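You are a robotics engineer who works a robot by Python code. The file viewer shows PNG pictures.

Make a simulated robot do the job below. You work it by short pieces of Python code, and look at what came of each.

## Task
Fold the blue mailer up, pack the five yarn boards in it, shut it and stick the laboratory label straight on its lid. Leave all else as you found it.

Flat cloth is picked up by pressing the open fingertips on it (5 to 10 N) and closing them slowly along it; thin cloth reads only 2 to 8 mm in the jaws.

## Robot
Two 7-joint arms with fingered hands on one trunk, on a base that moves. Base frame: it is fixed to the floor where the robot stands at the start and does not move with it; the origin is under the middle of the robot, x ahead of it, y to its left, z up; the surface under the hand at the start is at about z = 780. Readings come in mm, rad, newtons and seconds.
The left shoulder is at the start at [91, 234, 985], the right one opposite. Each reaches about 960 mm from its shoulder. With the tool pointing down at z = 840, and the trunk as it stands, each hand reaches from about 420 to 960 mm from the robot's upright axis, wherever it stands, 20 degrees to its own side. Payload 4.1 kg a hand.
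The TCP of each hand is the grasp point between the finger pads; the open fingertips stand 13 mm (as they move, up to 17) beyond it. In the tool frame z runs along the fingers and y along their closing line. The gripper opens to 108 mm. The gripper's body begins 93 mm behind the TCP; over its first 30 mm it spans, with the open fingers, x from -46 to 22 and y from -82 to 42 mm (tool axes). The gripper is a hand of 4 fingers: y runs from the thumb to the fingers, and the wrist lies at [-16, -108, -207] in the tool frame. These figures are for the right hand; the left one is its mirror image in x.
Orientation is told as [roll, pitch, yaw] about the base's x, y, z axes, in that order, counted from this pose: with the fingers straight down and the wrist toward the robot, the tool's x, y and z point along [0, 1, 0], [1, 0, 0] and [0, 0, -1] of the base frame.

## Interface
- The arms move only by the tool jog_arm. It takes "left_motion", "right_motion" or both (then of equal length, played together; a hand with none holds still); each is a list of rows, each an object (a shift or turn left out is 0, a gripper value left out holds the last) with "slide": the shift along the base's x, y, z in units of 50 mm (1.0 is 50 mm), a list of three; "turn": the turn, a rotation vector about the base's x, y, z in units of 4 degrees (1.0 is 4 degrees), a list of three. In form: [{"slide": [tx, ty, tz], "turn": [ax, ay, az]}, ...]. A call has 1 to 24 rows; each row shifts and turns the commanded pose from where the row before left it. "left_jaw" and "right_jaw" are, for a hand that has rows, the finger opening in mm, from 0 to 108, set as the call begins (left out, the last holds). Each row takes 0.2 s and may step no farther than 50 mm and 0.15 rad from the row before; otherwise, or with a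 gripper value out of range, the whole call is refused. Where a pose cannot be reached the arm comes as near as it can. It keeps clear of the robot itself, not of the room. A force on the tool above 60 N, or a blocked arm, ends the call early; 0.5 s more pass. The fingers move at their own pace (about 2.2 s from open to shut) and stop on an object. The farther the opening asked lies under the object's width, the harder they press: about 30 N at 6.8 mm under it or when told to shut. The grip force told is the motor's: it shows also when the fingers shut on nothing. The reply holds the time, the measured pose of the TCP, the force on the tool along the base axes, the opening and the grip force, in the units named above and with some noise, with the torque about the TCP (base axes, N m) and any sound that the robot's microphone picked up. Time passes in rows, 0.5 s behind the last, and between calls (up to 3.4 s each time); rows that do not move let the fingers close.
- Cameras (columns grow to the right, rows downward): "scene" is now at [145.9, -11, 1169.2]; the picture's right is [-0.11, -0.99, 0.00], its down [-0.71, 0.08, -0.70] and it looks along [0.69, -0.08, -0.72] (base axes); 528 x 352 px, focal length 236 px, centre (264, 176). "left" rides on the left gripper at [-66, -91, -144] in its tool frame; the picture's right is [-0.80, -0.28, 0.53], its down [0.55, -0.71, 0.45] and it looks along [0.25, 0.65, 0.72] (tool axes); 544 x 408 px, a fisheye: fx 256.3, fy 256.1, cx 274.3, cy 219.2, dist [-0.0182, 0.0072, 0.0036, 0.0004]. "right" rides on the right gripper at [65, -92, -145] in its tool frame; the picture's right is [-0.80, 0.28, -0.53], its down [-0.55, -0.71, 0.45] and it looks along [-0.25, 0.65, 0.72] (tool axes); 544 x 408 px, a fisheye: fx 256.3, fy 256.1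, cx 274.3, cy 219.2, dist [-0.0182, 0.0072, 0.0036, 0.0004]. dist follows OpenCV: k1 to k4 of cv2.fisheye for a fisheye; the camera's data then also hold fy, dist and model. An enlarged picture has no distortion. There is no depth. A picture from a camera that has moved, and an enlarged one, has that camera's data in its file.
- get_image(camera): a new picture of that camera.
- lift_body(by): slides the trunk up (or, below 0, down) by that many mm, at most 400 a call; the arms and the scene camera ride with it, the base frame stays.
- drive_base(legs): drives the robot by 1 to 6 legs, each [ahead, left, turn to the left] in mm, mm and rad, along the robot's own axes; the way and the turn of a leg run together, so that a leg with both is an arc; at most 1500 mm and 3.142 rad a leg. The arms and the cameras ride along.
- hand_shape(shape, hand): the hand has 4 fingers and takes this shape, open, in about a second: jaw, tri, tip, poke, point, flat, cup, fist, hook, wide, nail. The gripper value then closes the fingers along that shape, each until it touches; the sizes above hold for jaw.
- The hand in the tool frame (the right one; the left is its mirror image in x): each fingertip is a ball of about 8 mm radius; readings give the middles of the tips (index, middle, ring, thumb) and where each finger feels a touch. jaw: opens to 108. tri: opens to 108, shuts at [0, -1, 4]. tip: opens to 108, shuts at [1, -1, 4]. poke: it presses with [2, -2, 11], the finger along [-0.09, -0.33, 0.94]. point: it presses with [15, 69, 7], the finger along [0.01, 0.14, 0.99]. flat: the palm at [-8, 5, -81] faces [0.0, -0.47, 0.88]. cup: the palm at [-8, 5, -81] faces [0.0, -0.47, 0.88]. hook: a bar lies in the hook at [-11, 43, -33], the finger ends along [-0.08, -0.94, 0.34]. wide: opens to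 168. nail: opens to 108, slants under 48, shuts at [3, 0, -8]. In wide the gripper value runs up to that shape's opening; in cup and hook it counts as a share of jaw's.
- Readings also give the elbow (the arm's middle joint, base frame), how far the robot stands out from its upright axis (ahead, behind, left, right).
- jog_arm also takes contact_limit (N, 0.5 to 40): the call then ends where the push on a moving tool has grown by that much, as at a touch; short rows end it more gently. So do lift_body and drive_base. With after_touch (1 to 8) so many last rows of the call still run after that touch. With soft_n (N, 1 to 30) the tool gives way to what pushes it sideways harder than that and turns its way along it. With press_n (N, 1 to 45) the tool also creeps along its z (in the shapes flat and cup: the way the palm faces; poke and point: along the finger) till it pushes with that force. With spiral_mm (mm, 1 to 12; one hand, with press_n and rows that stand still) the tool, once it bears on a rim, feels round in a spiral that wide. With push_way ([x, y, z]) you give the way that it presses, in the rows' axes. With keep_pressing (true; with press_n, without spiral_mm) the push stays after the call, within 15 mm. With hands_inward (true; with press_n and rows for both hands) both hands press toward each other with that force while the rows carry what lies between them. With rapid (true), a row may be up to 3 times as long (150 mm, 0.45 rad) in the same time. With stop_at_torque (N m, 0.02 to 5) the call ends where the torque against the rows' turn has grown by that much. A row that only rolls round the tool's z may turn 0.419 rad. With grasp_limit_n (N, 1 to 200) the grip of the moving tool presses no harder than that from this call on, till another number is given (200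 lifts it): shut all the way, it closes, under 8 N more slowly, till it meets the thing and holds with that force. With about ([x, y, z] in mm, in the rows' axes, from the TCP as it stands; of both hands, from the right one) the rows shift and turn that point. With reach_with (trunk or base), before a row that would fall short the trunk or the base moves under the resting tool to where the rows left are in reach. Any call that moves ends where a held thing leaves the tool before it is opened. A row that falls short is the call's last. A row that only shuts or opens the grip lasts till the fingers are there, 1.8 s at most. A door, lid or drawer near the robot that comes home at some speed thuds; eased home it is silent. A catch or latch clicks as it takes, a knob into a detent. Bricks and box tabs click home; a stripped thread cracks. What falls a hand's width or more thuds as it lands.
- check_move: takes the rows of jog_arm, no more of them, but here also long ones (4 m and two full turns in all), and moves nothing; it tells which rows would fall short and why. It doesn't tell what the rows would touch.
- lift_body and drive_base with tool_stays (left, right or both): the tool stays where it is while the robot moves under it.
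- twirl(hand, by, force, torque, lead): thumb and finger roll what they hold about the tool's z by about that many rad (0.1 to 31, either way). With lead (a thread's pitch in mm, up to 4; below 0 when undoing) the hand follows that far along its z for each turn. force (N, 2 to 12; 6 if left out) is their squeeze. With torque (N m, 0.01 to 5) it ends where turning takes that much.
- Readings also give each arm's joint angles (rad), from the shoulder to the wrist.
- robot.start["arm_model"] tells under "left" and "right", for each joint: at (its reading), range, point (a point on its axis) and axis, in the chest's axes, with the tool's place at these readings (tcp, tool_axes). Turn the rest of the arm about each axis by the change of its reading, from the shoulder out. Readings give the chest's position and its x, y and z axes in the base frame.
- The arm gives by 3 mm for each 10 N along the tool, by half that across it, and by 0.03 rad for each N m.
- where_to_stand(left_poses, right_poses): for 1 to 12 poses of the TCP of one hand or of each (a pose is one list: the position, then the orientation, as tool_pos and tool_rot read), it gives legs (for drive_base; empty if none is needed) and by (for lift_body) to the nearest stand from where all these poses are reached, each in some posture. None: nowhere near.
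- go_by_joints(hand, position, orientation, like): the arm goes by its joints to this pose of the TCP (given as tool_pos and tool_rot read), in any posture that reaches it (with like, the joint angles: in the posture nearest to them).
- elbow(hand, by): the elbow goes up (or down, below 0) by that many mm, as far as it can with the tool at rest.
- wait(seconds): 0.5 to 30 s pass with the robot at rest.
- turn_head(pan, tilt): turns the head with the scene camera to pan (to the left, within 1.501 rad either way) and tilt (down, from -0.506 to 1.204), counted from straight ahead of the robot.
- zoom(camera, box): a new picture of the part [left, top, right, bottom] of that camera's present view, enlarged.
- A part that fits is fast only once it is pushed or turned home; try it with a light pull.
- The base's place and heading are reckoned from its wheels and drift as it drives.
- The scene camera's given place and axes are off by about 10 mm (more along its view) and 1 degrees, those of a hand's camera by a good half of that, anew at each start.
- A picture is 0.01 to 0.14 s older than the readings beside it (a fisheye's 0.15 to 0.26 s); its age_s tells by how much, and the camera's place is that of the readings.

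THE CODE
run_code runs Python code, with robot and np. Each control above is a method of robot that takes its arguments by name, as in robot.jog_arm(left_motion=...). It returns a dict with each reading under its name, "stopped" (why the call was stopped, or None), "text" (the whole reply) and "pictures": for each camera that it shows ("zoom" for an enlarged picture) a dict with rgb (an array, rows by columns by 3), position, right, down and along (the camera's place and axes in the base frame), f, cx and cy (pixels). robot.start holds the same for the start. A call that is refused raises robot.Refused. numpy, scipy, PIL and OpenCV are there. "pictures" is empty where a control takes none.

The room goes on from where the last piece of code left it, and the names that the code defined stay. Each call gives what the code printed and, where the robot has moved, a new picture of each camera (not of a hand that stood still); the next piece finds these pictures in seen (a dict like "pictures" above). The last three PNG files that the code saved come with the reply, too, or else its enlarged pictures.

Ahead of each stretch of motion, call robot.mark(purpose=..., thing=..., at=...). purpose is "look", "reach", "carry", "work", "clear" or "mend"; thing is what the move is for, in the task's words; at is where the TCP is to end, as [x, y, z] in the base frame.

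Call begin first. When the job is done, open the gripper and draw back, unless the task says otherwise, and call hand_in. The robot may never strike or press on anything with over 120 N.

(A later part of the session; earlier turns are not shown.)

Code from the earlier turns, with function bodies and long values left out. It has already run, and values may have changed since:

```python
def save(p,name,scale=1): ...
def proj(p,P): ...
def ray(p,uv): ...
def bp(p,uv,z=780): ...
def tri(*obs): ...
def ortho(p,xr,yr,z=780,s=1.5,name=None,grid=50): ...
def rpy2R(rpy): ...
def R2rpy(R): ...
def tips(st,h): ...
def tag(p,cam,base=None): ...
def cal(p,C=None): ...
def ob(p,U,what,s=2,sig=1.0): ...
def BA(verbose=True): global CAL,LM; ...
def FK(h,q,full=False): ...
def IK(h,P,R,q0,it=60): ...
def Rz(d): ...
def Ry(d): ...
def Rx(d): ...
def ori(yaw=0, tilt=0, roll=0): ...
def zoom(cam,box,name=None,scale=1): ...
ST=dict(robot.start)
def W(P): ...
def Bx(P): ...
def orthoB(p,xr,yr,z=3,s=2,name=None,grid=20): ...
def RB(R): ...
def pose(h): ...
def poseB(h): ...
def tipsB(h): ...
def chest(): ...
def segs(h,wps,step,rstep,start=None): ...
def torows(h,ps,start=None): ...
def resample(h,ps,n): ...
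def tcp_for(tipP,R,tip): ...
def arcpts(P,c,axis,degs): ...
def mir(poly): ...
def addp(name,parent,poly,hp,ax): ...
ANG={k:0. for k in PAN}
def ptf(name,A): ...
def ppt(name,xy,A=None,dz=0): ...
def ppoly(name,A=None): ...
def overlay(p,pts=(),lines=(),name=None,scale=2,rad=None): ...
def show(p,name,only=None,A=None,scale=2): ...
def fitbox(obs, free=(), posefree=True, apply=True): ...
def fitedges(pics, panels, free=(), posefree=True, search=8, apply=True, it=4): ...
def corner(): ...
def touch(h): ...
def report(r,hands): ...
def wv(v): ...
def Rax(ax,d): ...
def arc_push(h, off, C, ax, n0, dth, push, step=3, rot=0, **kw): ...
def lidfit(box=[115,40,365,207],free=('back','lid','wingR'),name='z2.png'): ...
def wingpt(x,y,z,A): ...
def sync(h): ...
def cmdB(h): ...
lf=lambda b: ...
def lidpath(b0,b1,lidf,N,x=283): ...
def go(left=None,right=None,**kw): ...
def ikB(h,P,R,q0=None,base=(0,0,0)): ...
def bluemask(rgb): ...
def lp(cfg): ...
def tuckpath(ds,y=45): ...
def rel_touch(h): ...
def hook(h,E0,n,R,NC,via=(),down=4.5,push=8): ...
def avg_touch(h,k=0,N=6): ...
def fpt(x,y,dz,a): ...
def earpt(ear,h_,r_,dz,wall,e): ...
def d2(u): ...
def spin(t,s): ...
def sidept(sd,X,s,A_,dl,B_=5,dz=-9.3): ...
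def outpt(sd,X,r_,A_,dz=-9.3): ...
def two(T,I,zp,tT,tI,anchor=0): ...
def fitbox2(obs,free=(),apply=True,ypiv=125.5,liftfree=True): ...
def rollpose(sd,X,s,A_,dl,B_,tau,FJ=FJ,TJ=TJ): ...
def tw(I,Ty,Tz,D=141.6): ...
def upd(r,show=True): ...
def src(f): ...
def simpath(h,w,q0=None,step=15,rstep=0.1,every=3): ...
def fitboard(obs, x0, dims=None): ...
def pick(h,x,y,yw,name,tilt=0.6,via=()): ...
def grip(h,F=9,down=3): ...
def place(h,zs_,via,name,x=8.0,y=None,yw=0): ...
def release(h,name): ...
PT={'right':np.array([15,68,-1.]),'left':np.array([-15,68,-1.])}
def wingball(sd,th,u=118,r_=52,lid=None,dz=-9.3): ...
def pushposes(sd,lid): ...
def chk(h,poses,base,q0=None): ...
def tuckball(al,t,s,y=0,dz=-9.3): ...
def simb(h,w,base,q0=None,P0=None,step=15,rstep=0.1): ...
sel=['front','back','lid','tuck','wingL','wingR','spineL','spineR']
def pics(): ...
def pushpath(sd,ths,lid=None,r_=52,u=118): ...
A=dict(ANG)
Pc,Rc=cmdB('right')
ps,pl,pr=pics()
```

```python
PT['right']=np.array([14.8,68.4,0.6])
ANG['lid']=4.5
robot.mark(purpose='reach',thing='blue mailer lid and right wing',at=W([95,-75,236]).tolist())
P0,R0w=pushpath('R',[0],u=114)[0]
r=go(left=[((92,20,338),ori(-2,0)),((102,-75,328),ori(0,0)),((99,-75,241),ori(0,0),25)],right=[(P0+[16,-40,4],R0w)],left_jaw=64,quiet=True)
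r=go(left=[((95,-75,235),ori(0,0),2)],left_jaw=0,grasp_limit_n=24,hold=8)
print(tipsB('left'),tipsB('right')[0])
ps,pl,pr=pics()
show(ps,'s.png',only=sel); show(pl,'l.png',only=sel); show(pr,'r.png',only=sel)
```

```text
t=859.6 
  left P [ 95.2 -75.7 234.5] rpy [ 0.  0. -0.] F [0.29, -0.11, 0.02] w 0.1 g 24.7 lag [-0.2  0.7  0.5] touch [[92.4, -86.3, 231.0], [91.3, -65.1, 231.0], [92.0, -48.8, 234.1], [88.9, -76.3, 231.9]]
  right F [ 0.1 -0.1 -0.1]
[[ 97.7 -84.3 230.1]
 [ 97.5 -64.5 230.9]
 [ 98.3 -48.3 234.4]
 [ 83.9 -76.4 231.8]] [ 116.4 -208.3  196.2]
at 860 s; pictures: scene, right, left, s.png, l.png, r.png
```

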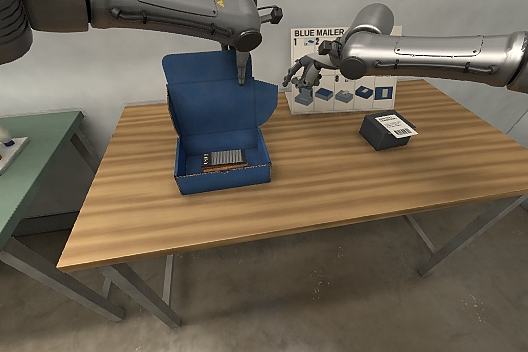

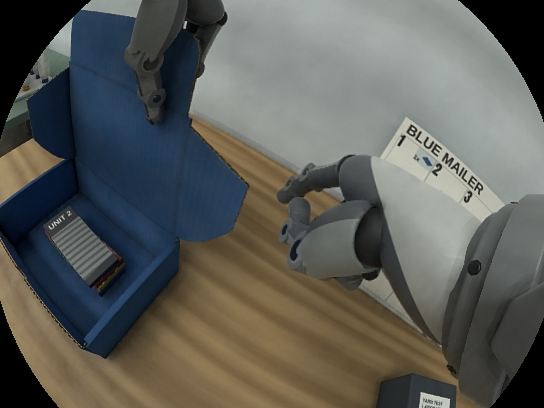

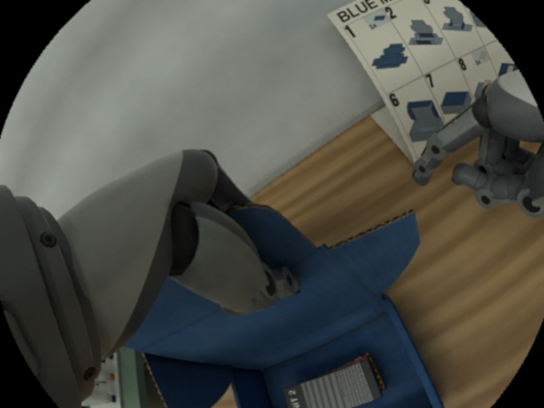

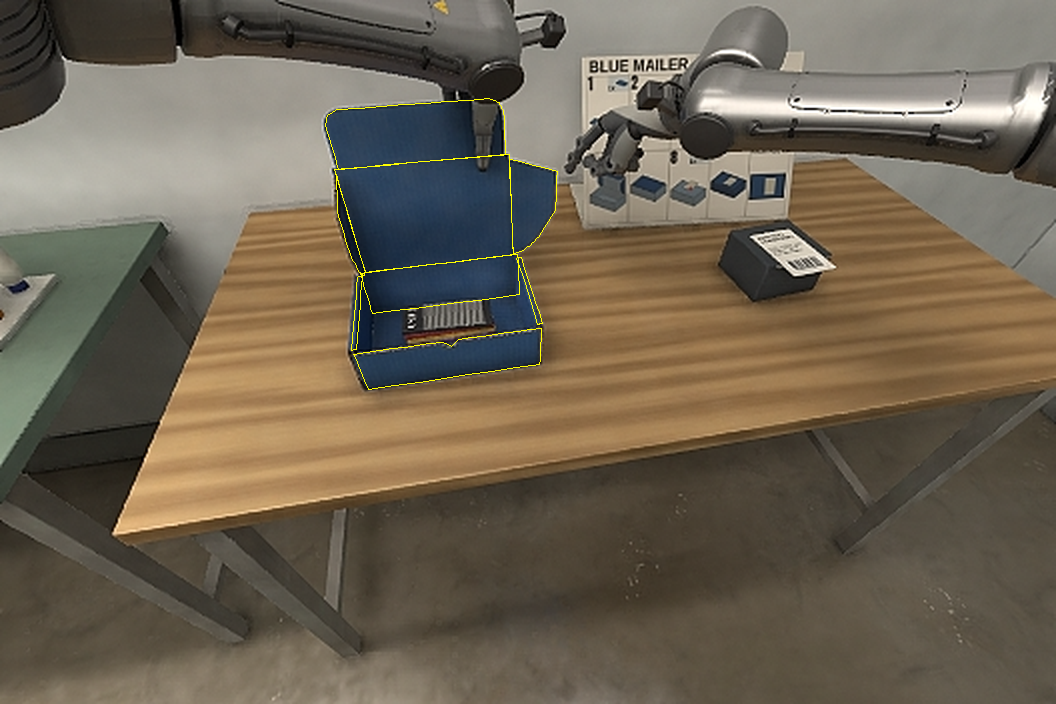

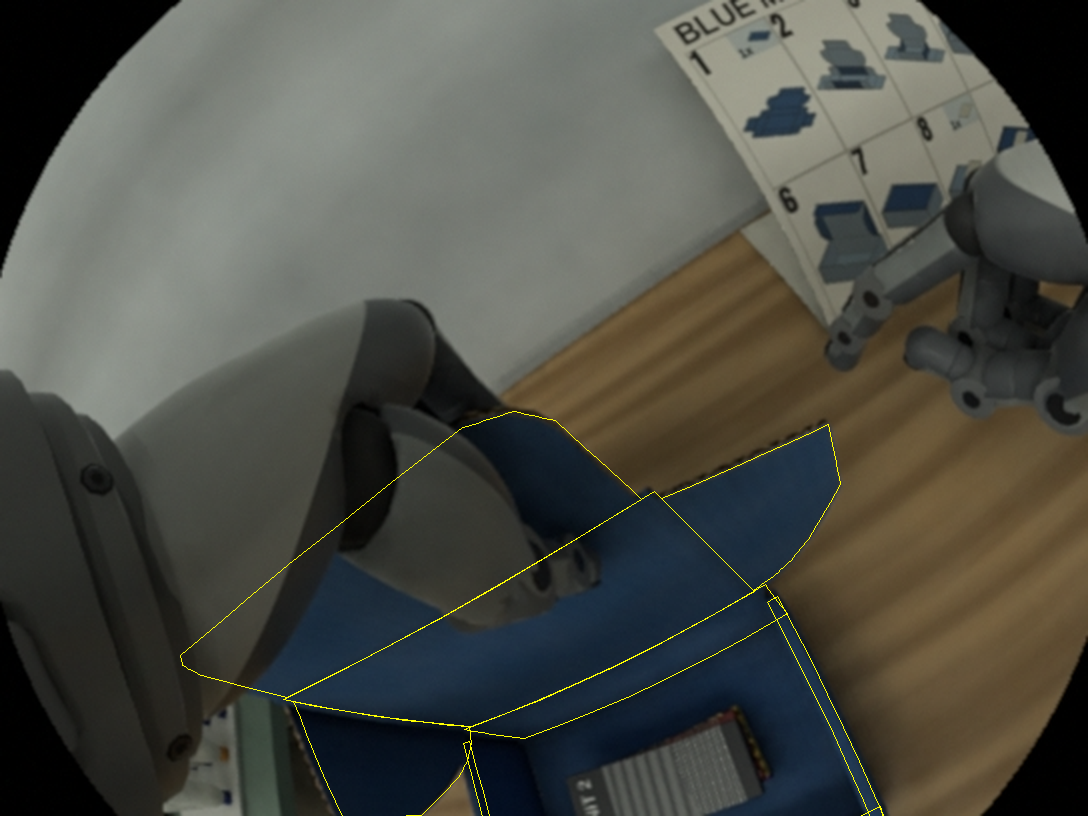

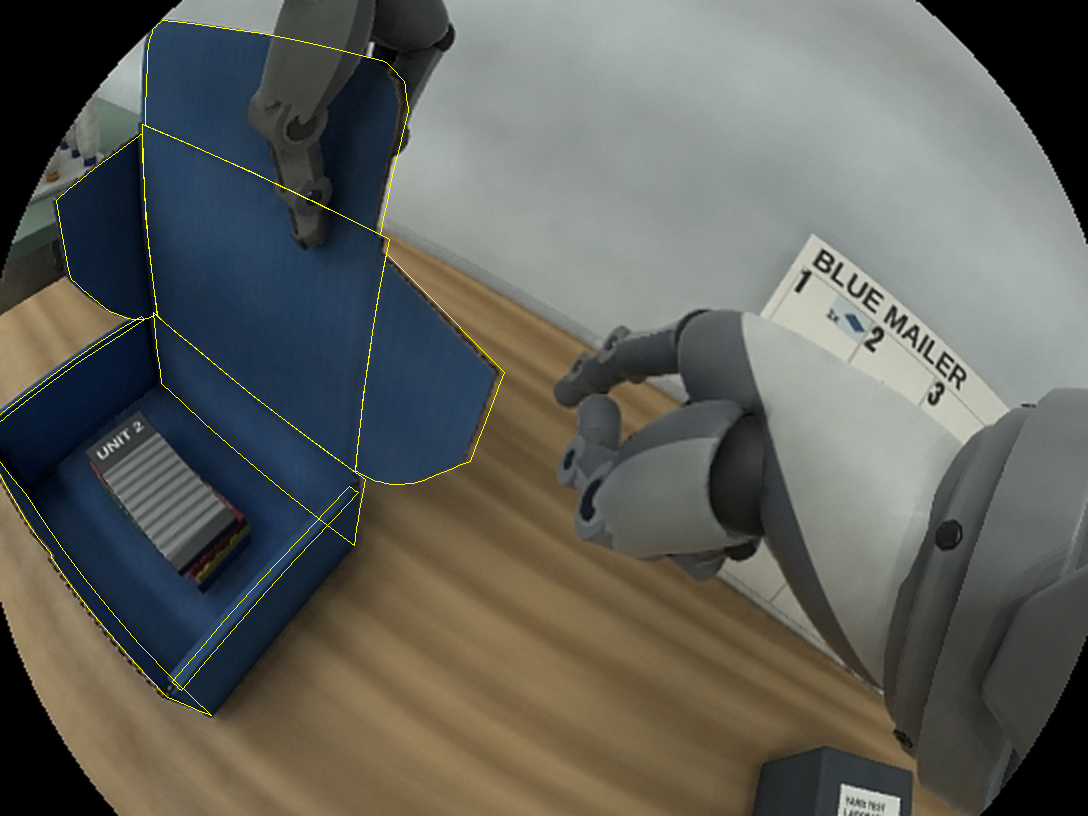

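```python
ANG['lid']=5.2
robot.mark(purpose='work',thing='right wing of the lid',at=W(pushpath('R',[170])[0][0]).tolist())
P0,R0w=pushpath('R',[0],u=114)[0]
r=go(right=[(P0+[10,-8,0],R0w,15),(P0+[5,0,0],R0w,10)],left=[((95,-75,231.5),ori(0,0))])
r=go(right=pushpath('R',range(0,111,10),u=114),step=12)
print(tipsB('right')[0],touch('left'))
ps,pl,pr=pics()
A=dict(ANG); A['wingR']=108
show(ps,'s.png',only=sel,A=A); show(pl,'l.png',only=sel,A=A); show(pr,'r.png',only=sel,A=A)
```

```text
t=860.9 
  left P [ 94.7 -74.8 232.9] rpy [-0.  -0.1 -0. ] F [0.85, -0.01, 4.6] w 0.1 g 23.8 lag [ 0.3 -0.2 -1.4] touch [[91.5, -85.1, 229.2], [91.8, -64.1, 228.9], [92.1, -48.3, 232.4], [88.3, -75.8, 229.8]]
  right P [  39.9 -194.3  182.8] rpy [15.1 -5.2  9.9] F [0.81, -0.77, -0.4] w 103.8 g 0.1 lag [-0.   1.8  0.3] touch None
t=863.8 
  left F [0.5 0.2 3.2]
  right P [  -6.7 -142.7  152.6] rpy [  8.1 -34.8  22.8] F [-0.1, -2.06, 0.4] w 103.8 g 0.2 lag [0.6 2.5 0.3] touch [[41.8, -100.4, 189.4], None, None, None]
[  36.6 -108.1  191.4] [[92.6, -85.3, 228.4], [91.3, -64.0, 228.7], [91.8, -48.5, 232.4], [88.3, -76.1, 229.9]]
at 864 s; pictures: scene, right, s.png, l.png, r.png
```

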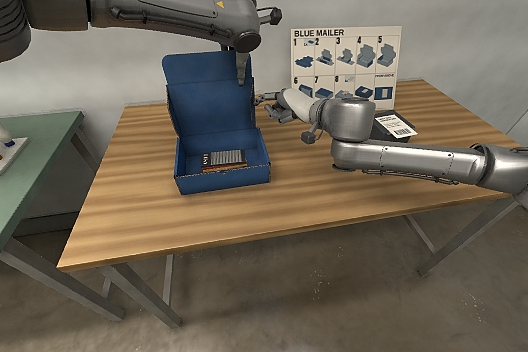

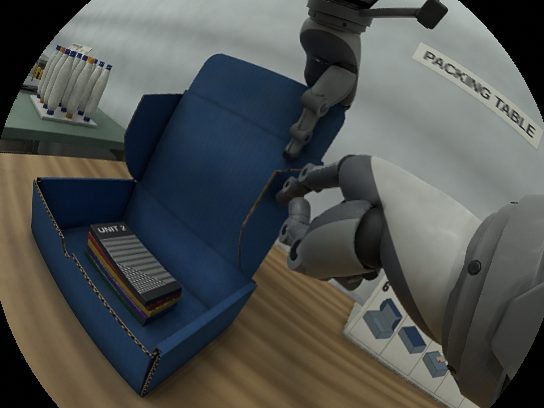

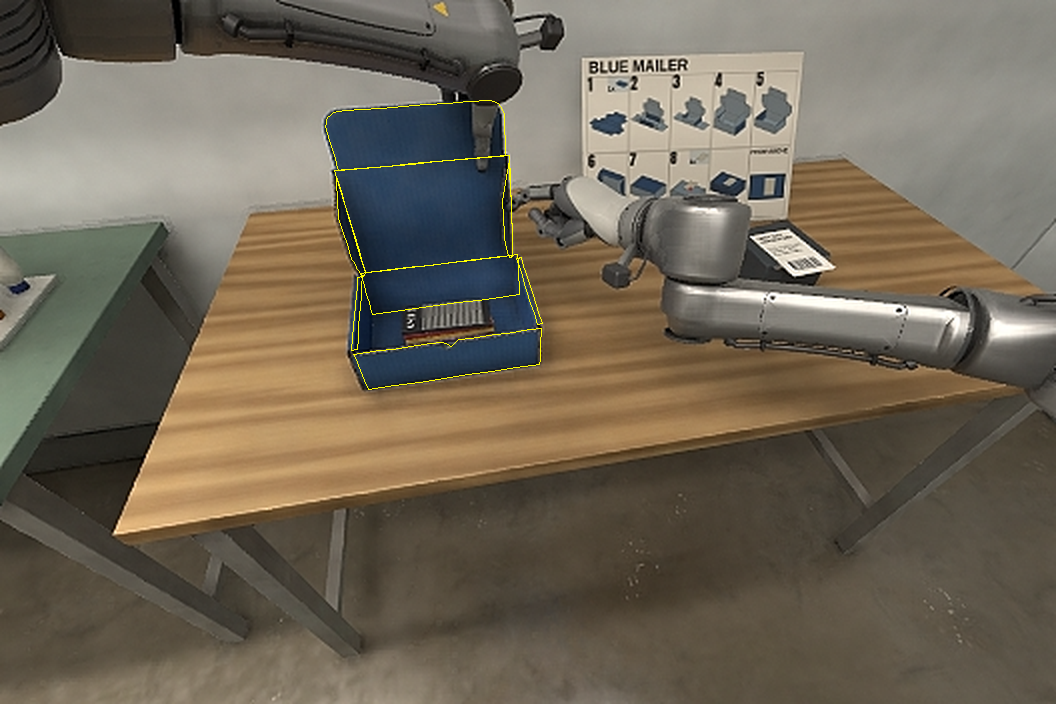

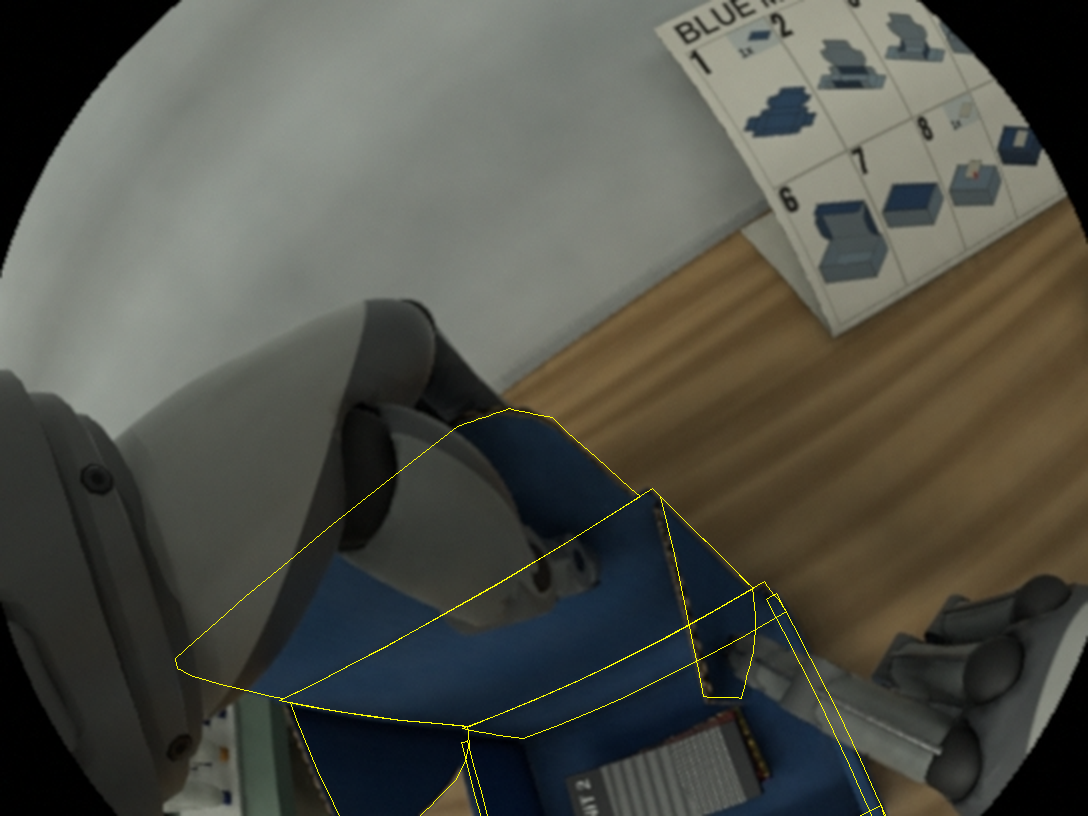

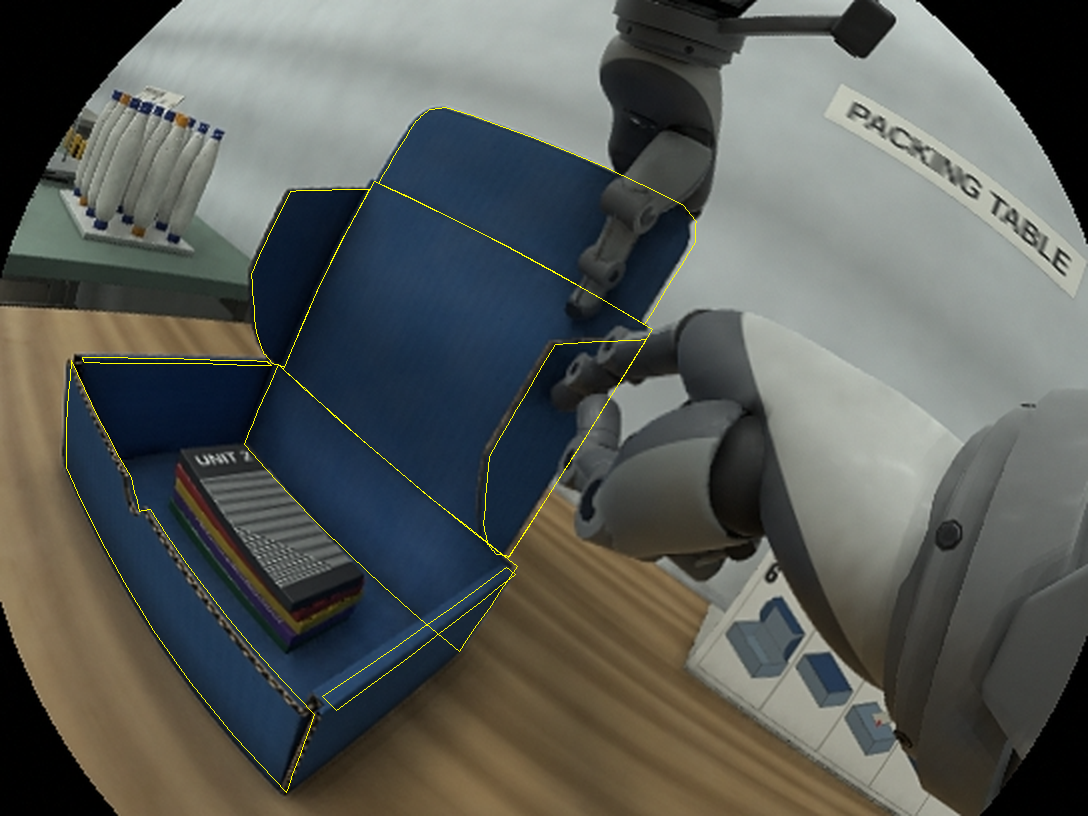

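```python
r=go(right=pushpath('R',[118,126,134,142,150,157,163,168,172],u=112,r_=53),step=12,hold=1)
print(tipsB('right')[0],touch('left'))
ps,pl,pr=pics()
A=dict(ANG); A['wingR']=170
show(pl,'l.png',only=sel,A=A); show(pr,'r.png',only=sel,A=A)
```

```text
t=866.3 
  left F [ 3.2 -1.4  4.7]
  right P [ 37.8 -97.2 140.6] rpy [  0.1 -48.4  24.8] F [-1.96, -0.18, 0.5] w 0.0 g 0.0 lag [ 1.6  1.1 -0.5] touch [[81.7, -64.1, 192.5], None, None, None]
[ 71.6 -65.5 190.7] [[92.6, -84.0, 229.1], [92.3, -64.5, 228.6], [92.8, -48.0, 232.0], [89.4, -75.3, 229.6]]
at 866 s; pictures: scene, right, l.png, r.png
```

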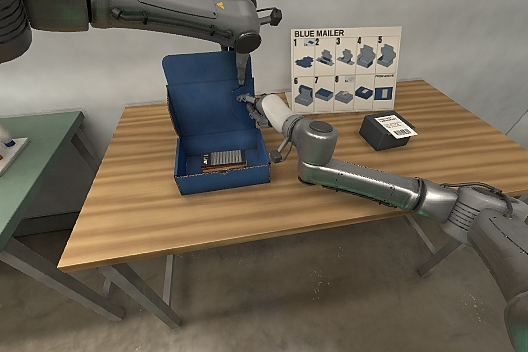

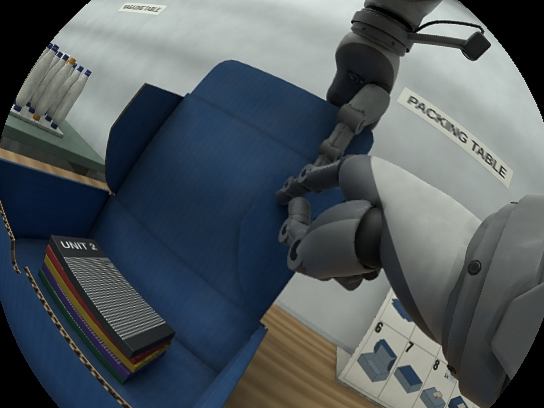

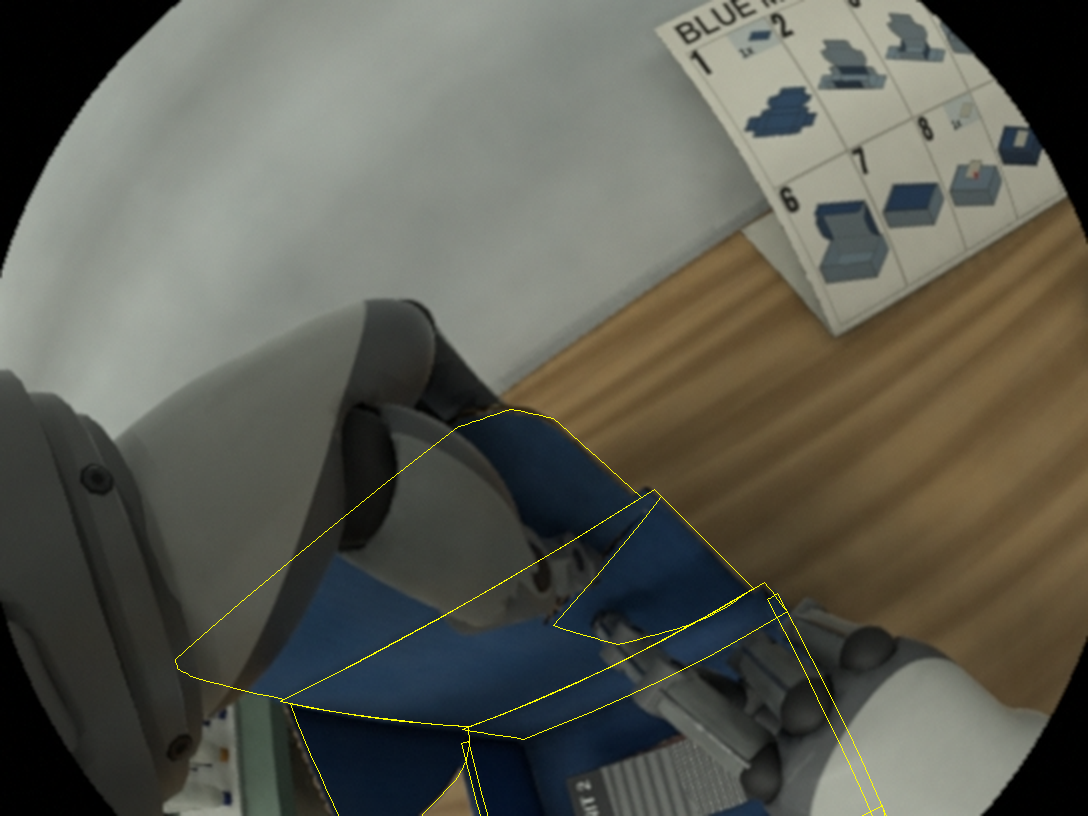

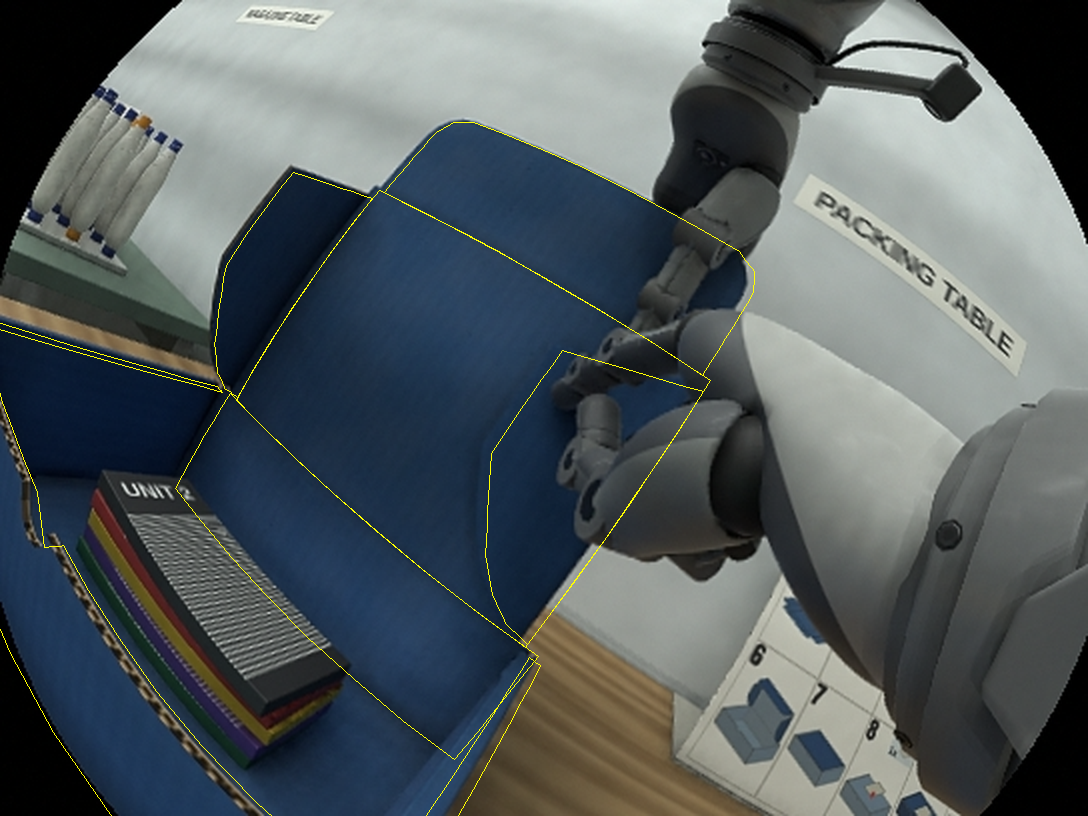

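```python
robot.mark(purpose='clear',thing='right wing of the lid',at=W([-35,-200,195]).tolist())
r=go(right=pushpath('R',[155,135,115,98,82],u=112,r_=53)+[((-35,-200,195),ori(15,20,8))],step=22)
ps,pl,pr=pics()
A=dict(ANG); A['wingR']=92
show(ps,'s.png',only=sel,A=A); show(pl,'l.png',only=sel,A=A); show(pr,'r.png',only=sel,A=A)
H=ppt('lid',(158,0))
def tuckpose(t,beta,tilt,s=46,y=-20,yaw=0):
    A=dict(ANG); A['lid']=90-ANG['back']-beta; A['tuck']=t
    R=ori(yaw,tilt); return (tcp_for(ppt('tuck',(317.8+s,y),A),R,[0,-3.5,3]),R)
TP=[(0,1,0),(10,3,15),(22,5,27),(35,8,35),(50,10,45),(65,10,55),(80,10,66),(93,10,74),(105,10,80)]
wt=[tuckpose(*a) for a in TP]
q=simpath('left',wt)
go(left=wt,check=True)
```

```text
t=869.4 
  left F [0.8 0.4 3.8]
  right P [ -33.4 -199.5  195.7] rpy [  8.4 -20.3  14.7] F [0.9, -0.42, -0.8] w 0.0 g 0.0 lag [-1.6 -0.5 -0.7] touch None
[ 96. -20. 287.] [1.81, 0.61, -1.44, 1.36, 1.28, -1.32, 1.26] dmax 0.21 err 0/0 margin 0.69(j6) elbow [-216.  270.  454.] wrist [-12.  -4. 494.]
[ 95. -20. 287.] [1.74, 0.68, -1.45, 1.6, 0.92, -1.31, 1.5] dmax 0.13 err 0/0 margin 0.70(j6) elbow [-215.  303.  435.] wrist [-63.  -4. 459.]
[ 92. -20. 286.] [1.63, 0.69, -1.41, 1.72, 0.59, -1.38, 1.61] dmax 0.11 err 0/0 margin 0.63(j6) elbow [-210.  318.  398.] wrist [-99.  -4. 421.]
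[ 92. -20. 282.] [1.53, 0.67, -1.36, 1.75, 0.36, -1.43, 1.63] dmax 0.12 err 0/0 margin 0.58(j6) elbow [-206.  322.  358.] wrist [-116.   -4.  390.]
[ 88. -20. 276.] [1.35, 0.61, -1.25, 1.76, 0.03, -1.47, 1.57] dmax 0.17 err 0/0 margin 0.53(j6) elbow [-208.  321.  288.] wrist [-135.   -4.  345.]
[ 79. -20. 267.] [1.1, 0.48, -1.04, 1.73, -0.37, -1.41, 1.4] dmax 0.20 err 0/0 margin 0.59(j6) elbow [-230.  304.  186.] wrist [-153.   -4.  297.]
[ 73. -20. 256.] [0.89, 0.34, -0.87, 1.65, -0.77, -1.21, 1.35] dmax 0.21 err 0/0 margin 0.74(j2) elbow [-271.  280.  104.] wrist [-161.   -4.  241.]
[ 70. -20. 246.] [0.8, 0.28, -0.8, 1.57, -1.05, -1.07, 1.45] dmax 0.14 err 0/0 margin 0.68(j2) elbow [-296.  271.   71.] wrist [-159.   -4.  199.]
[ 69. -20. 236.] [0.76, 0.28, -0.8, 1.5, -1.25, -1.02, 1.61] dmax 0.10 err 0/0 margin 0.68(j2) elbow [-305.  273.   60.] wrist [-154.   -4.  165.]
18 rows: every row is in reach
left fingertips at the last pose, as now bent (base frame): [[678.0, 160.0, 1016.0], [685.0, 180.0, 1016.0], [687.0, 196.0, 1018.0], [678.0, 170.0, 1004.0]]
at 869 s; pictures: scene, right, s.png, l.png, r.png
```

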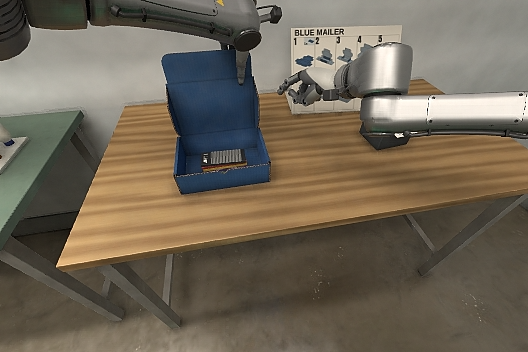

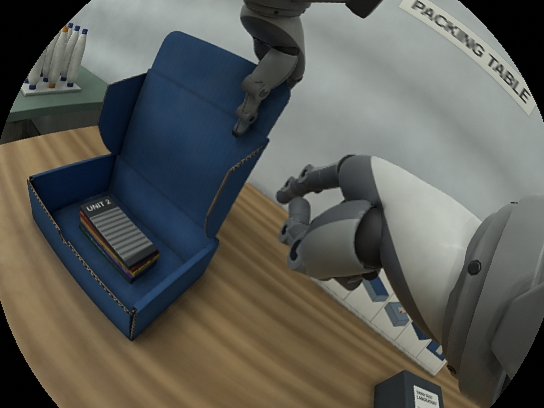

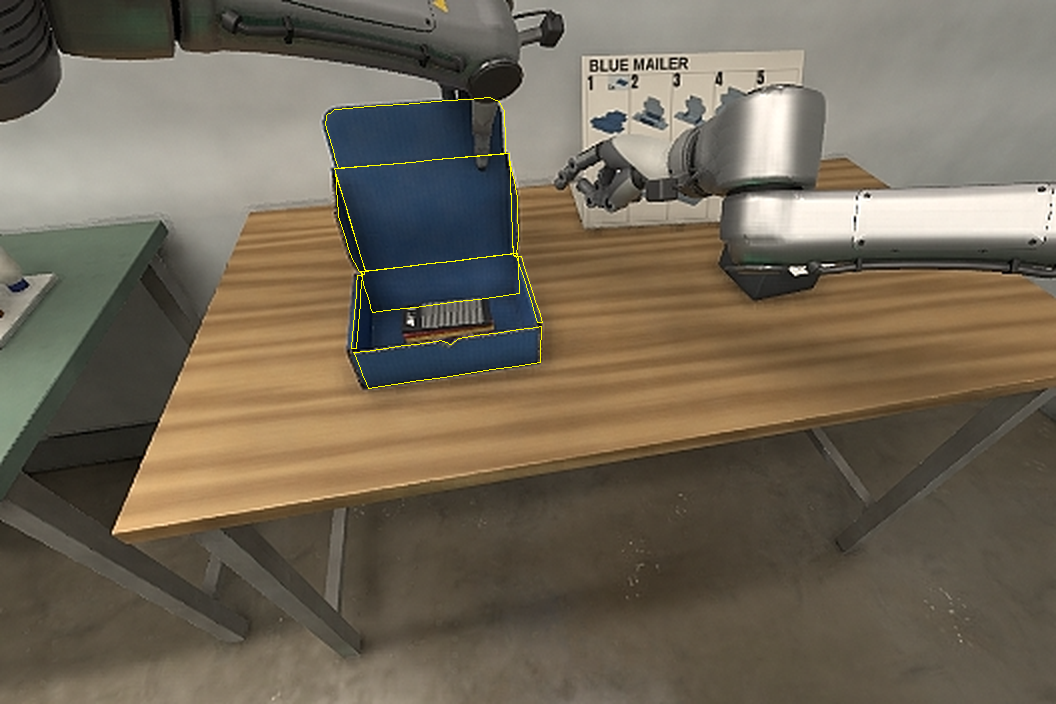

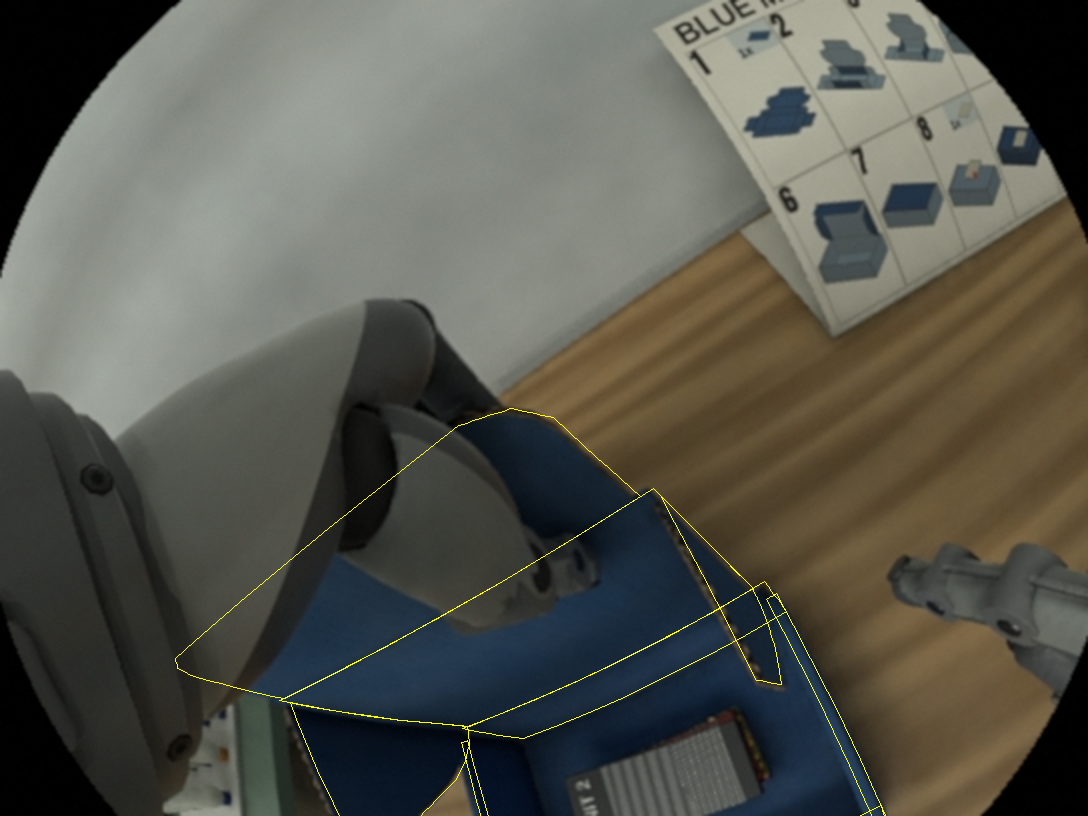

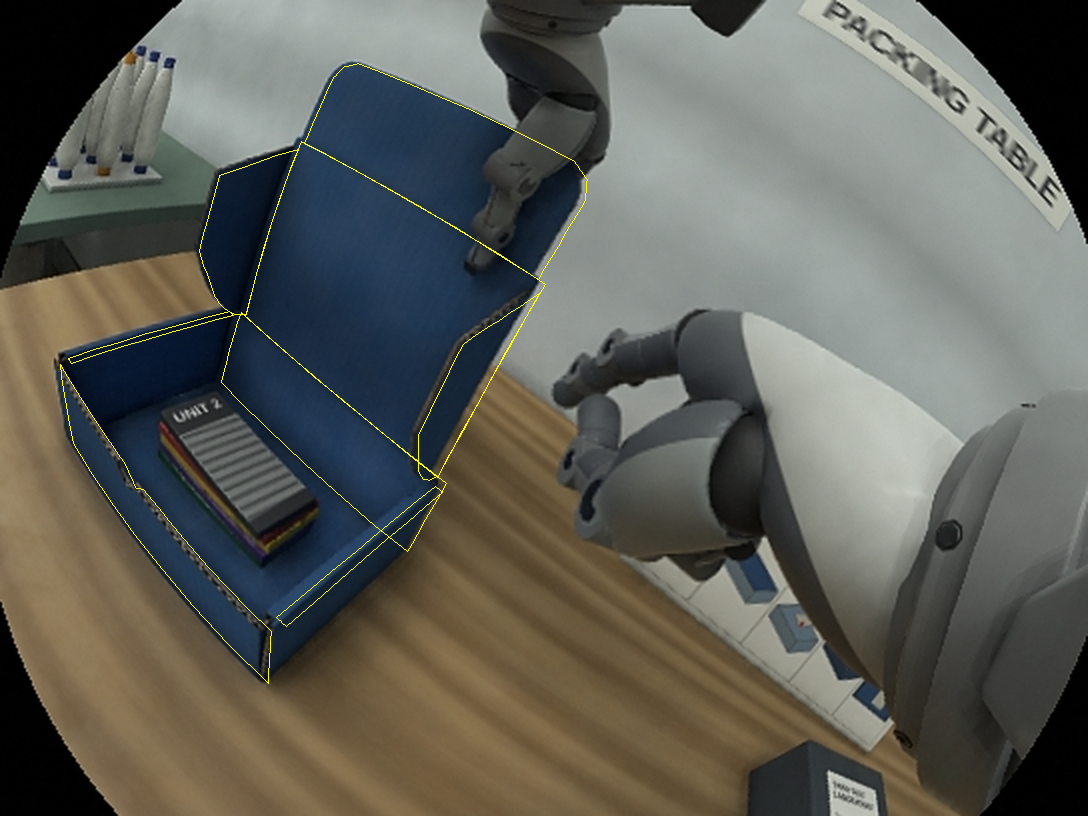

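```python
ANG['wingR']=91.0
robot.mark(purpose='reach',thing='tuck flap of the lid',at=W(wt[0][0]).tolist())
r=go(left=[((94.5,-75,234.5),ori(0,0))]*2,left_jaw=30,grasp_limit_n=200,quiet=True)
r=go(left=[(wt[0][0]+[1,0,0],wt[0][1],25)],quiet=True)
r=go(left=[wt[0]],left_jaw=0,grasp_limit_n=18,hold=4)
robot.mark(purpose='work',thing='tuck flap of the lid',at=W(wt[-1][0]).tolist())
r=go(left=wt[1:5],step=5,rstep=0.09)
print(Bx(ST['left_elbow']),ST['left_joint angles'])
ps,pl,pr=pics()
A=dict(ANG); A['lid']=90-ANG['back']-10; A['tuck']=50
show(ps,'s.png',only=sel,A=A); show(pl,'l.png',only=sel,A=A); show(pr,'r.png',only=sel,A=A)
```

```text
t=874.7 
  left P [ 96.  -19.9 287.2] rpy [ 0.1  0.  -0.1] F [0.23, 0.51, 0.05] w 0.0 g 18.2 lag [ 0.5 -0.1 -0. ] touch [[95.8, -27.0, 283.8], [95.2, -10.5, 283.8], [95.4, 7.6, 287.9], [93.4, -20.3, 284.3]]
  right F [-0.2 -0.1 -0. ]
t=877.2 
  left P [ 84.8 -20.7 282.7] rpy [ -0.3 -45.5  -0.2] F [-0.72, 1.97, 12.9] w 0.8 g 18.3 lag [ 3.1  0.7 -7.1] touch [[88.4, -29.1, 282.9], [87.1, -12.6, 282.0], [84.8, 7.0, 285.7], [85.5, -21.1, 277.2]]
  right F [ 0.8 -0.7  0. ]
[-231.2  300.8  482.7] [1.901, 0.703, -1.965, 1.848, 0.307, -1.335, 2.178]
at 877 s; pictures: scene, left, s.png, l.png, r.png
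```

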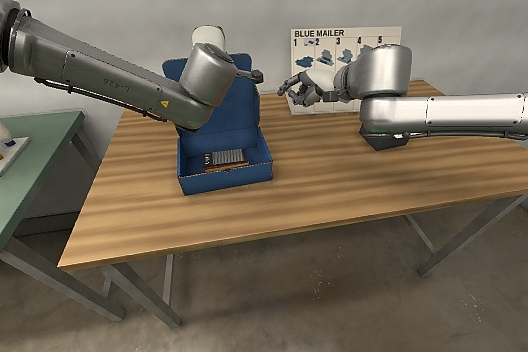

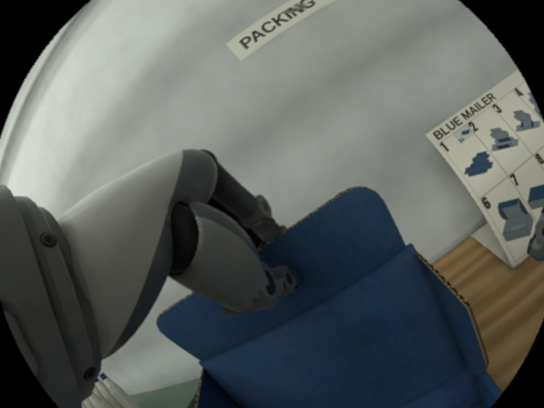

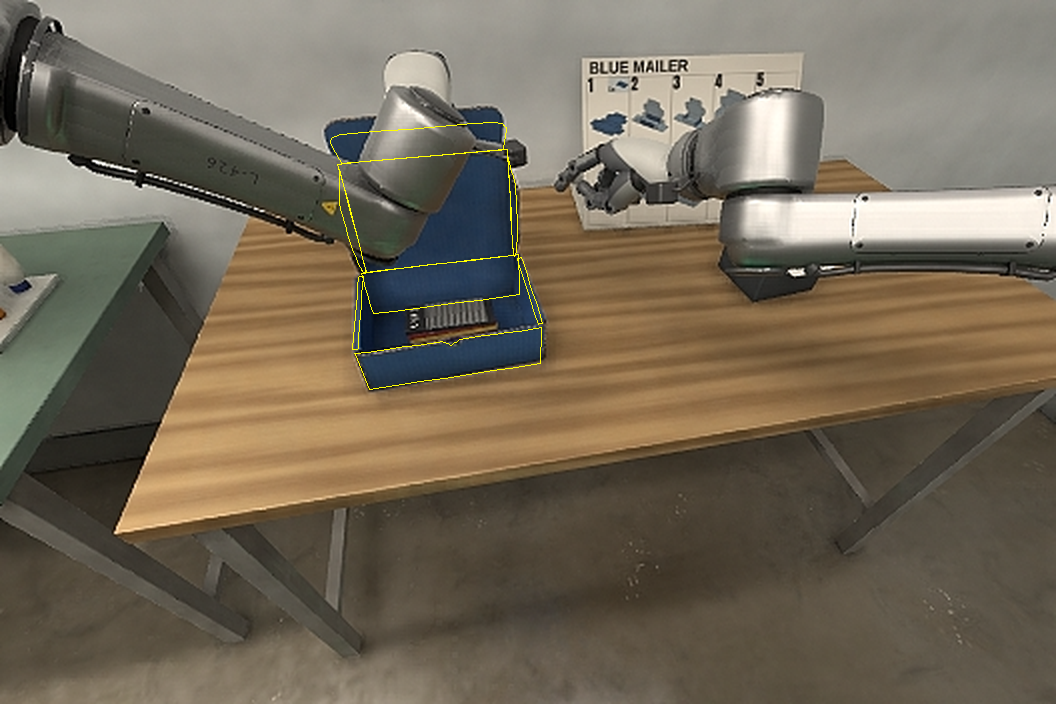

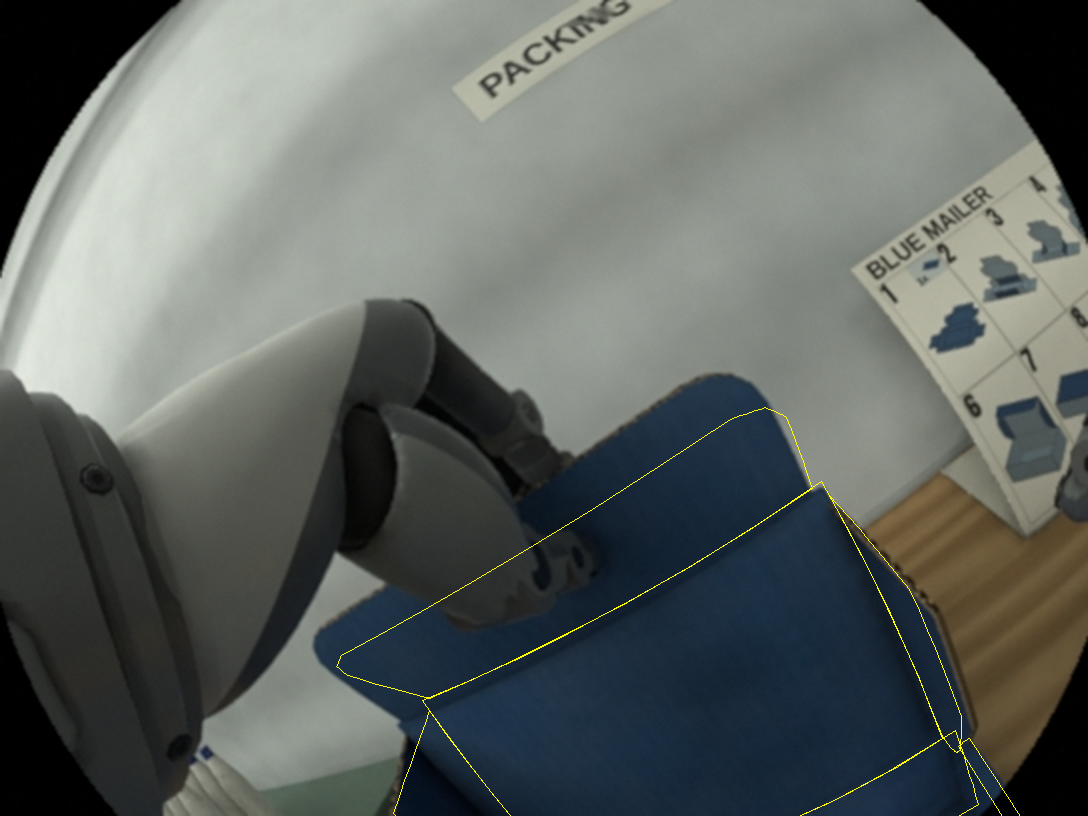

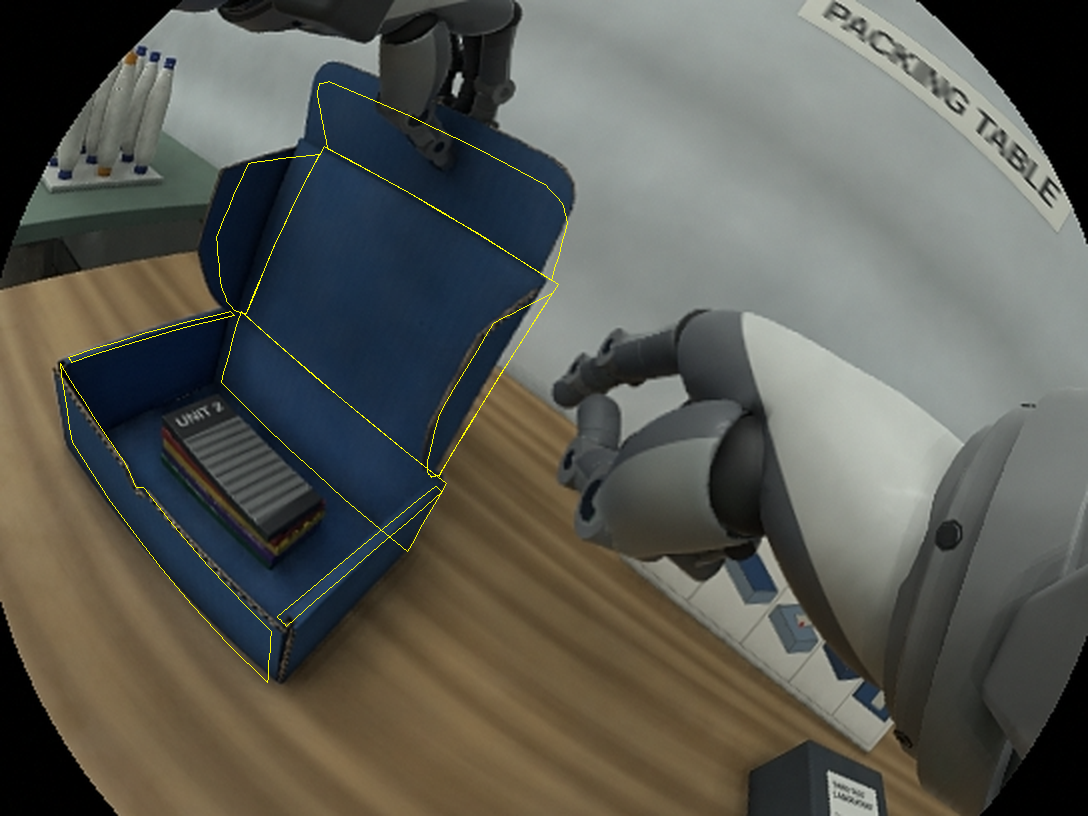

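```python
ANG['tuck']=25; ANG['lid']=2
obs=[(pl,(823,487),'lid',(317.8,-114.5)),(pl,(398,720),'lid',(317.8,114.5)),(pl,(712,374),'tuck',(388.5,-92)),(pl,(332,610),'tuck',(388.5,92)),(pl,(937,608),'wingR',(287.5,-182)),(pl,(976,726),'wingR',(228.5,-182)),
(pr,(333,62),'tuck',(388.5,92)),(pr,(574,205),'tuck',(372,-109.5)),(pr,(304,138),'lid',(317.8,114.5)),(pr,(546,282),'lid',(317.8,-114.5)),(pr,(285,628),'front',(-158.3,-122.3)),(pr,(279,683),'front',(-81.5,-122.3)),(pr,(56,370),'front',(-158.3,122.3)),(pr,(218,172),'wingL',(287.5,182)),
(ps,(370,389),'front',(-81.5,122.3)),(ps,(545,358),'front',(-81.5,-122.3))]
fitbox2(obs,free=['lid','tuck','back'],liftfree=False,apply=True)
print(poseB('left')[0],touch('left'),ppt('lid',(317.8,0)),ppt('tuck',(317.8+46,0)),ppt('lid',(158,0)))
show(ps,'s.png',only=sel); show(pl,'l.png',only=sel); show(pr,'r.png',only=sel)
```

```text
shift [0.47, -3.11, 2.23] lift -0.00 {'lid': -2.4, 'tuck': 21.9, 'back': 87.3} res [2.4, 3.0, 6.5, 7.4, 2.3, 2.3, 4.5, 3.9, 1.9, 3.0, 3.1, 1.0, 1.1, 4.3, 2.3, 1.5]
[ 83.6 -20.8 282.7] [[86.9, -29.4, 282.9], [86.1, -12.8, 282.0], [84.7, 6.9, 285.7], [84.3, -21.3, 277.2]] [ 99.4   0.  237.9] [ 86.1   0.  281.9] [85.1  0.  78.7]
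at 877 s; pictures: s.png, l.png, r.png
```

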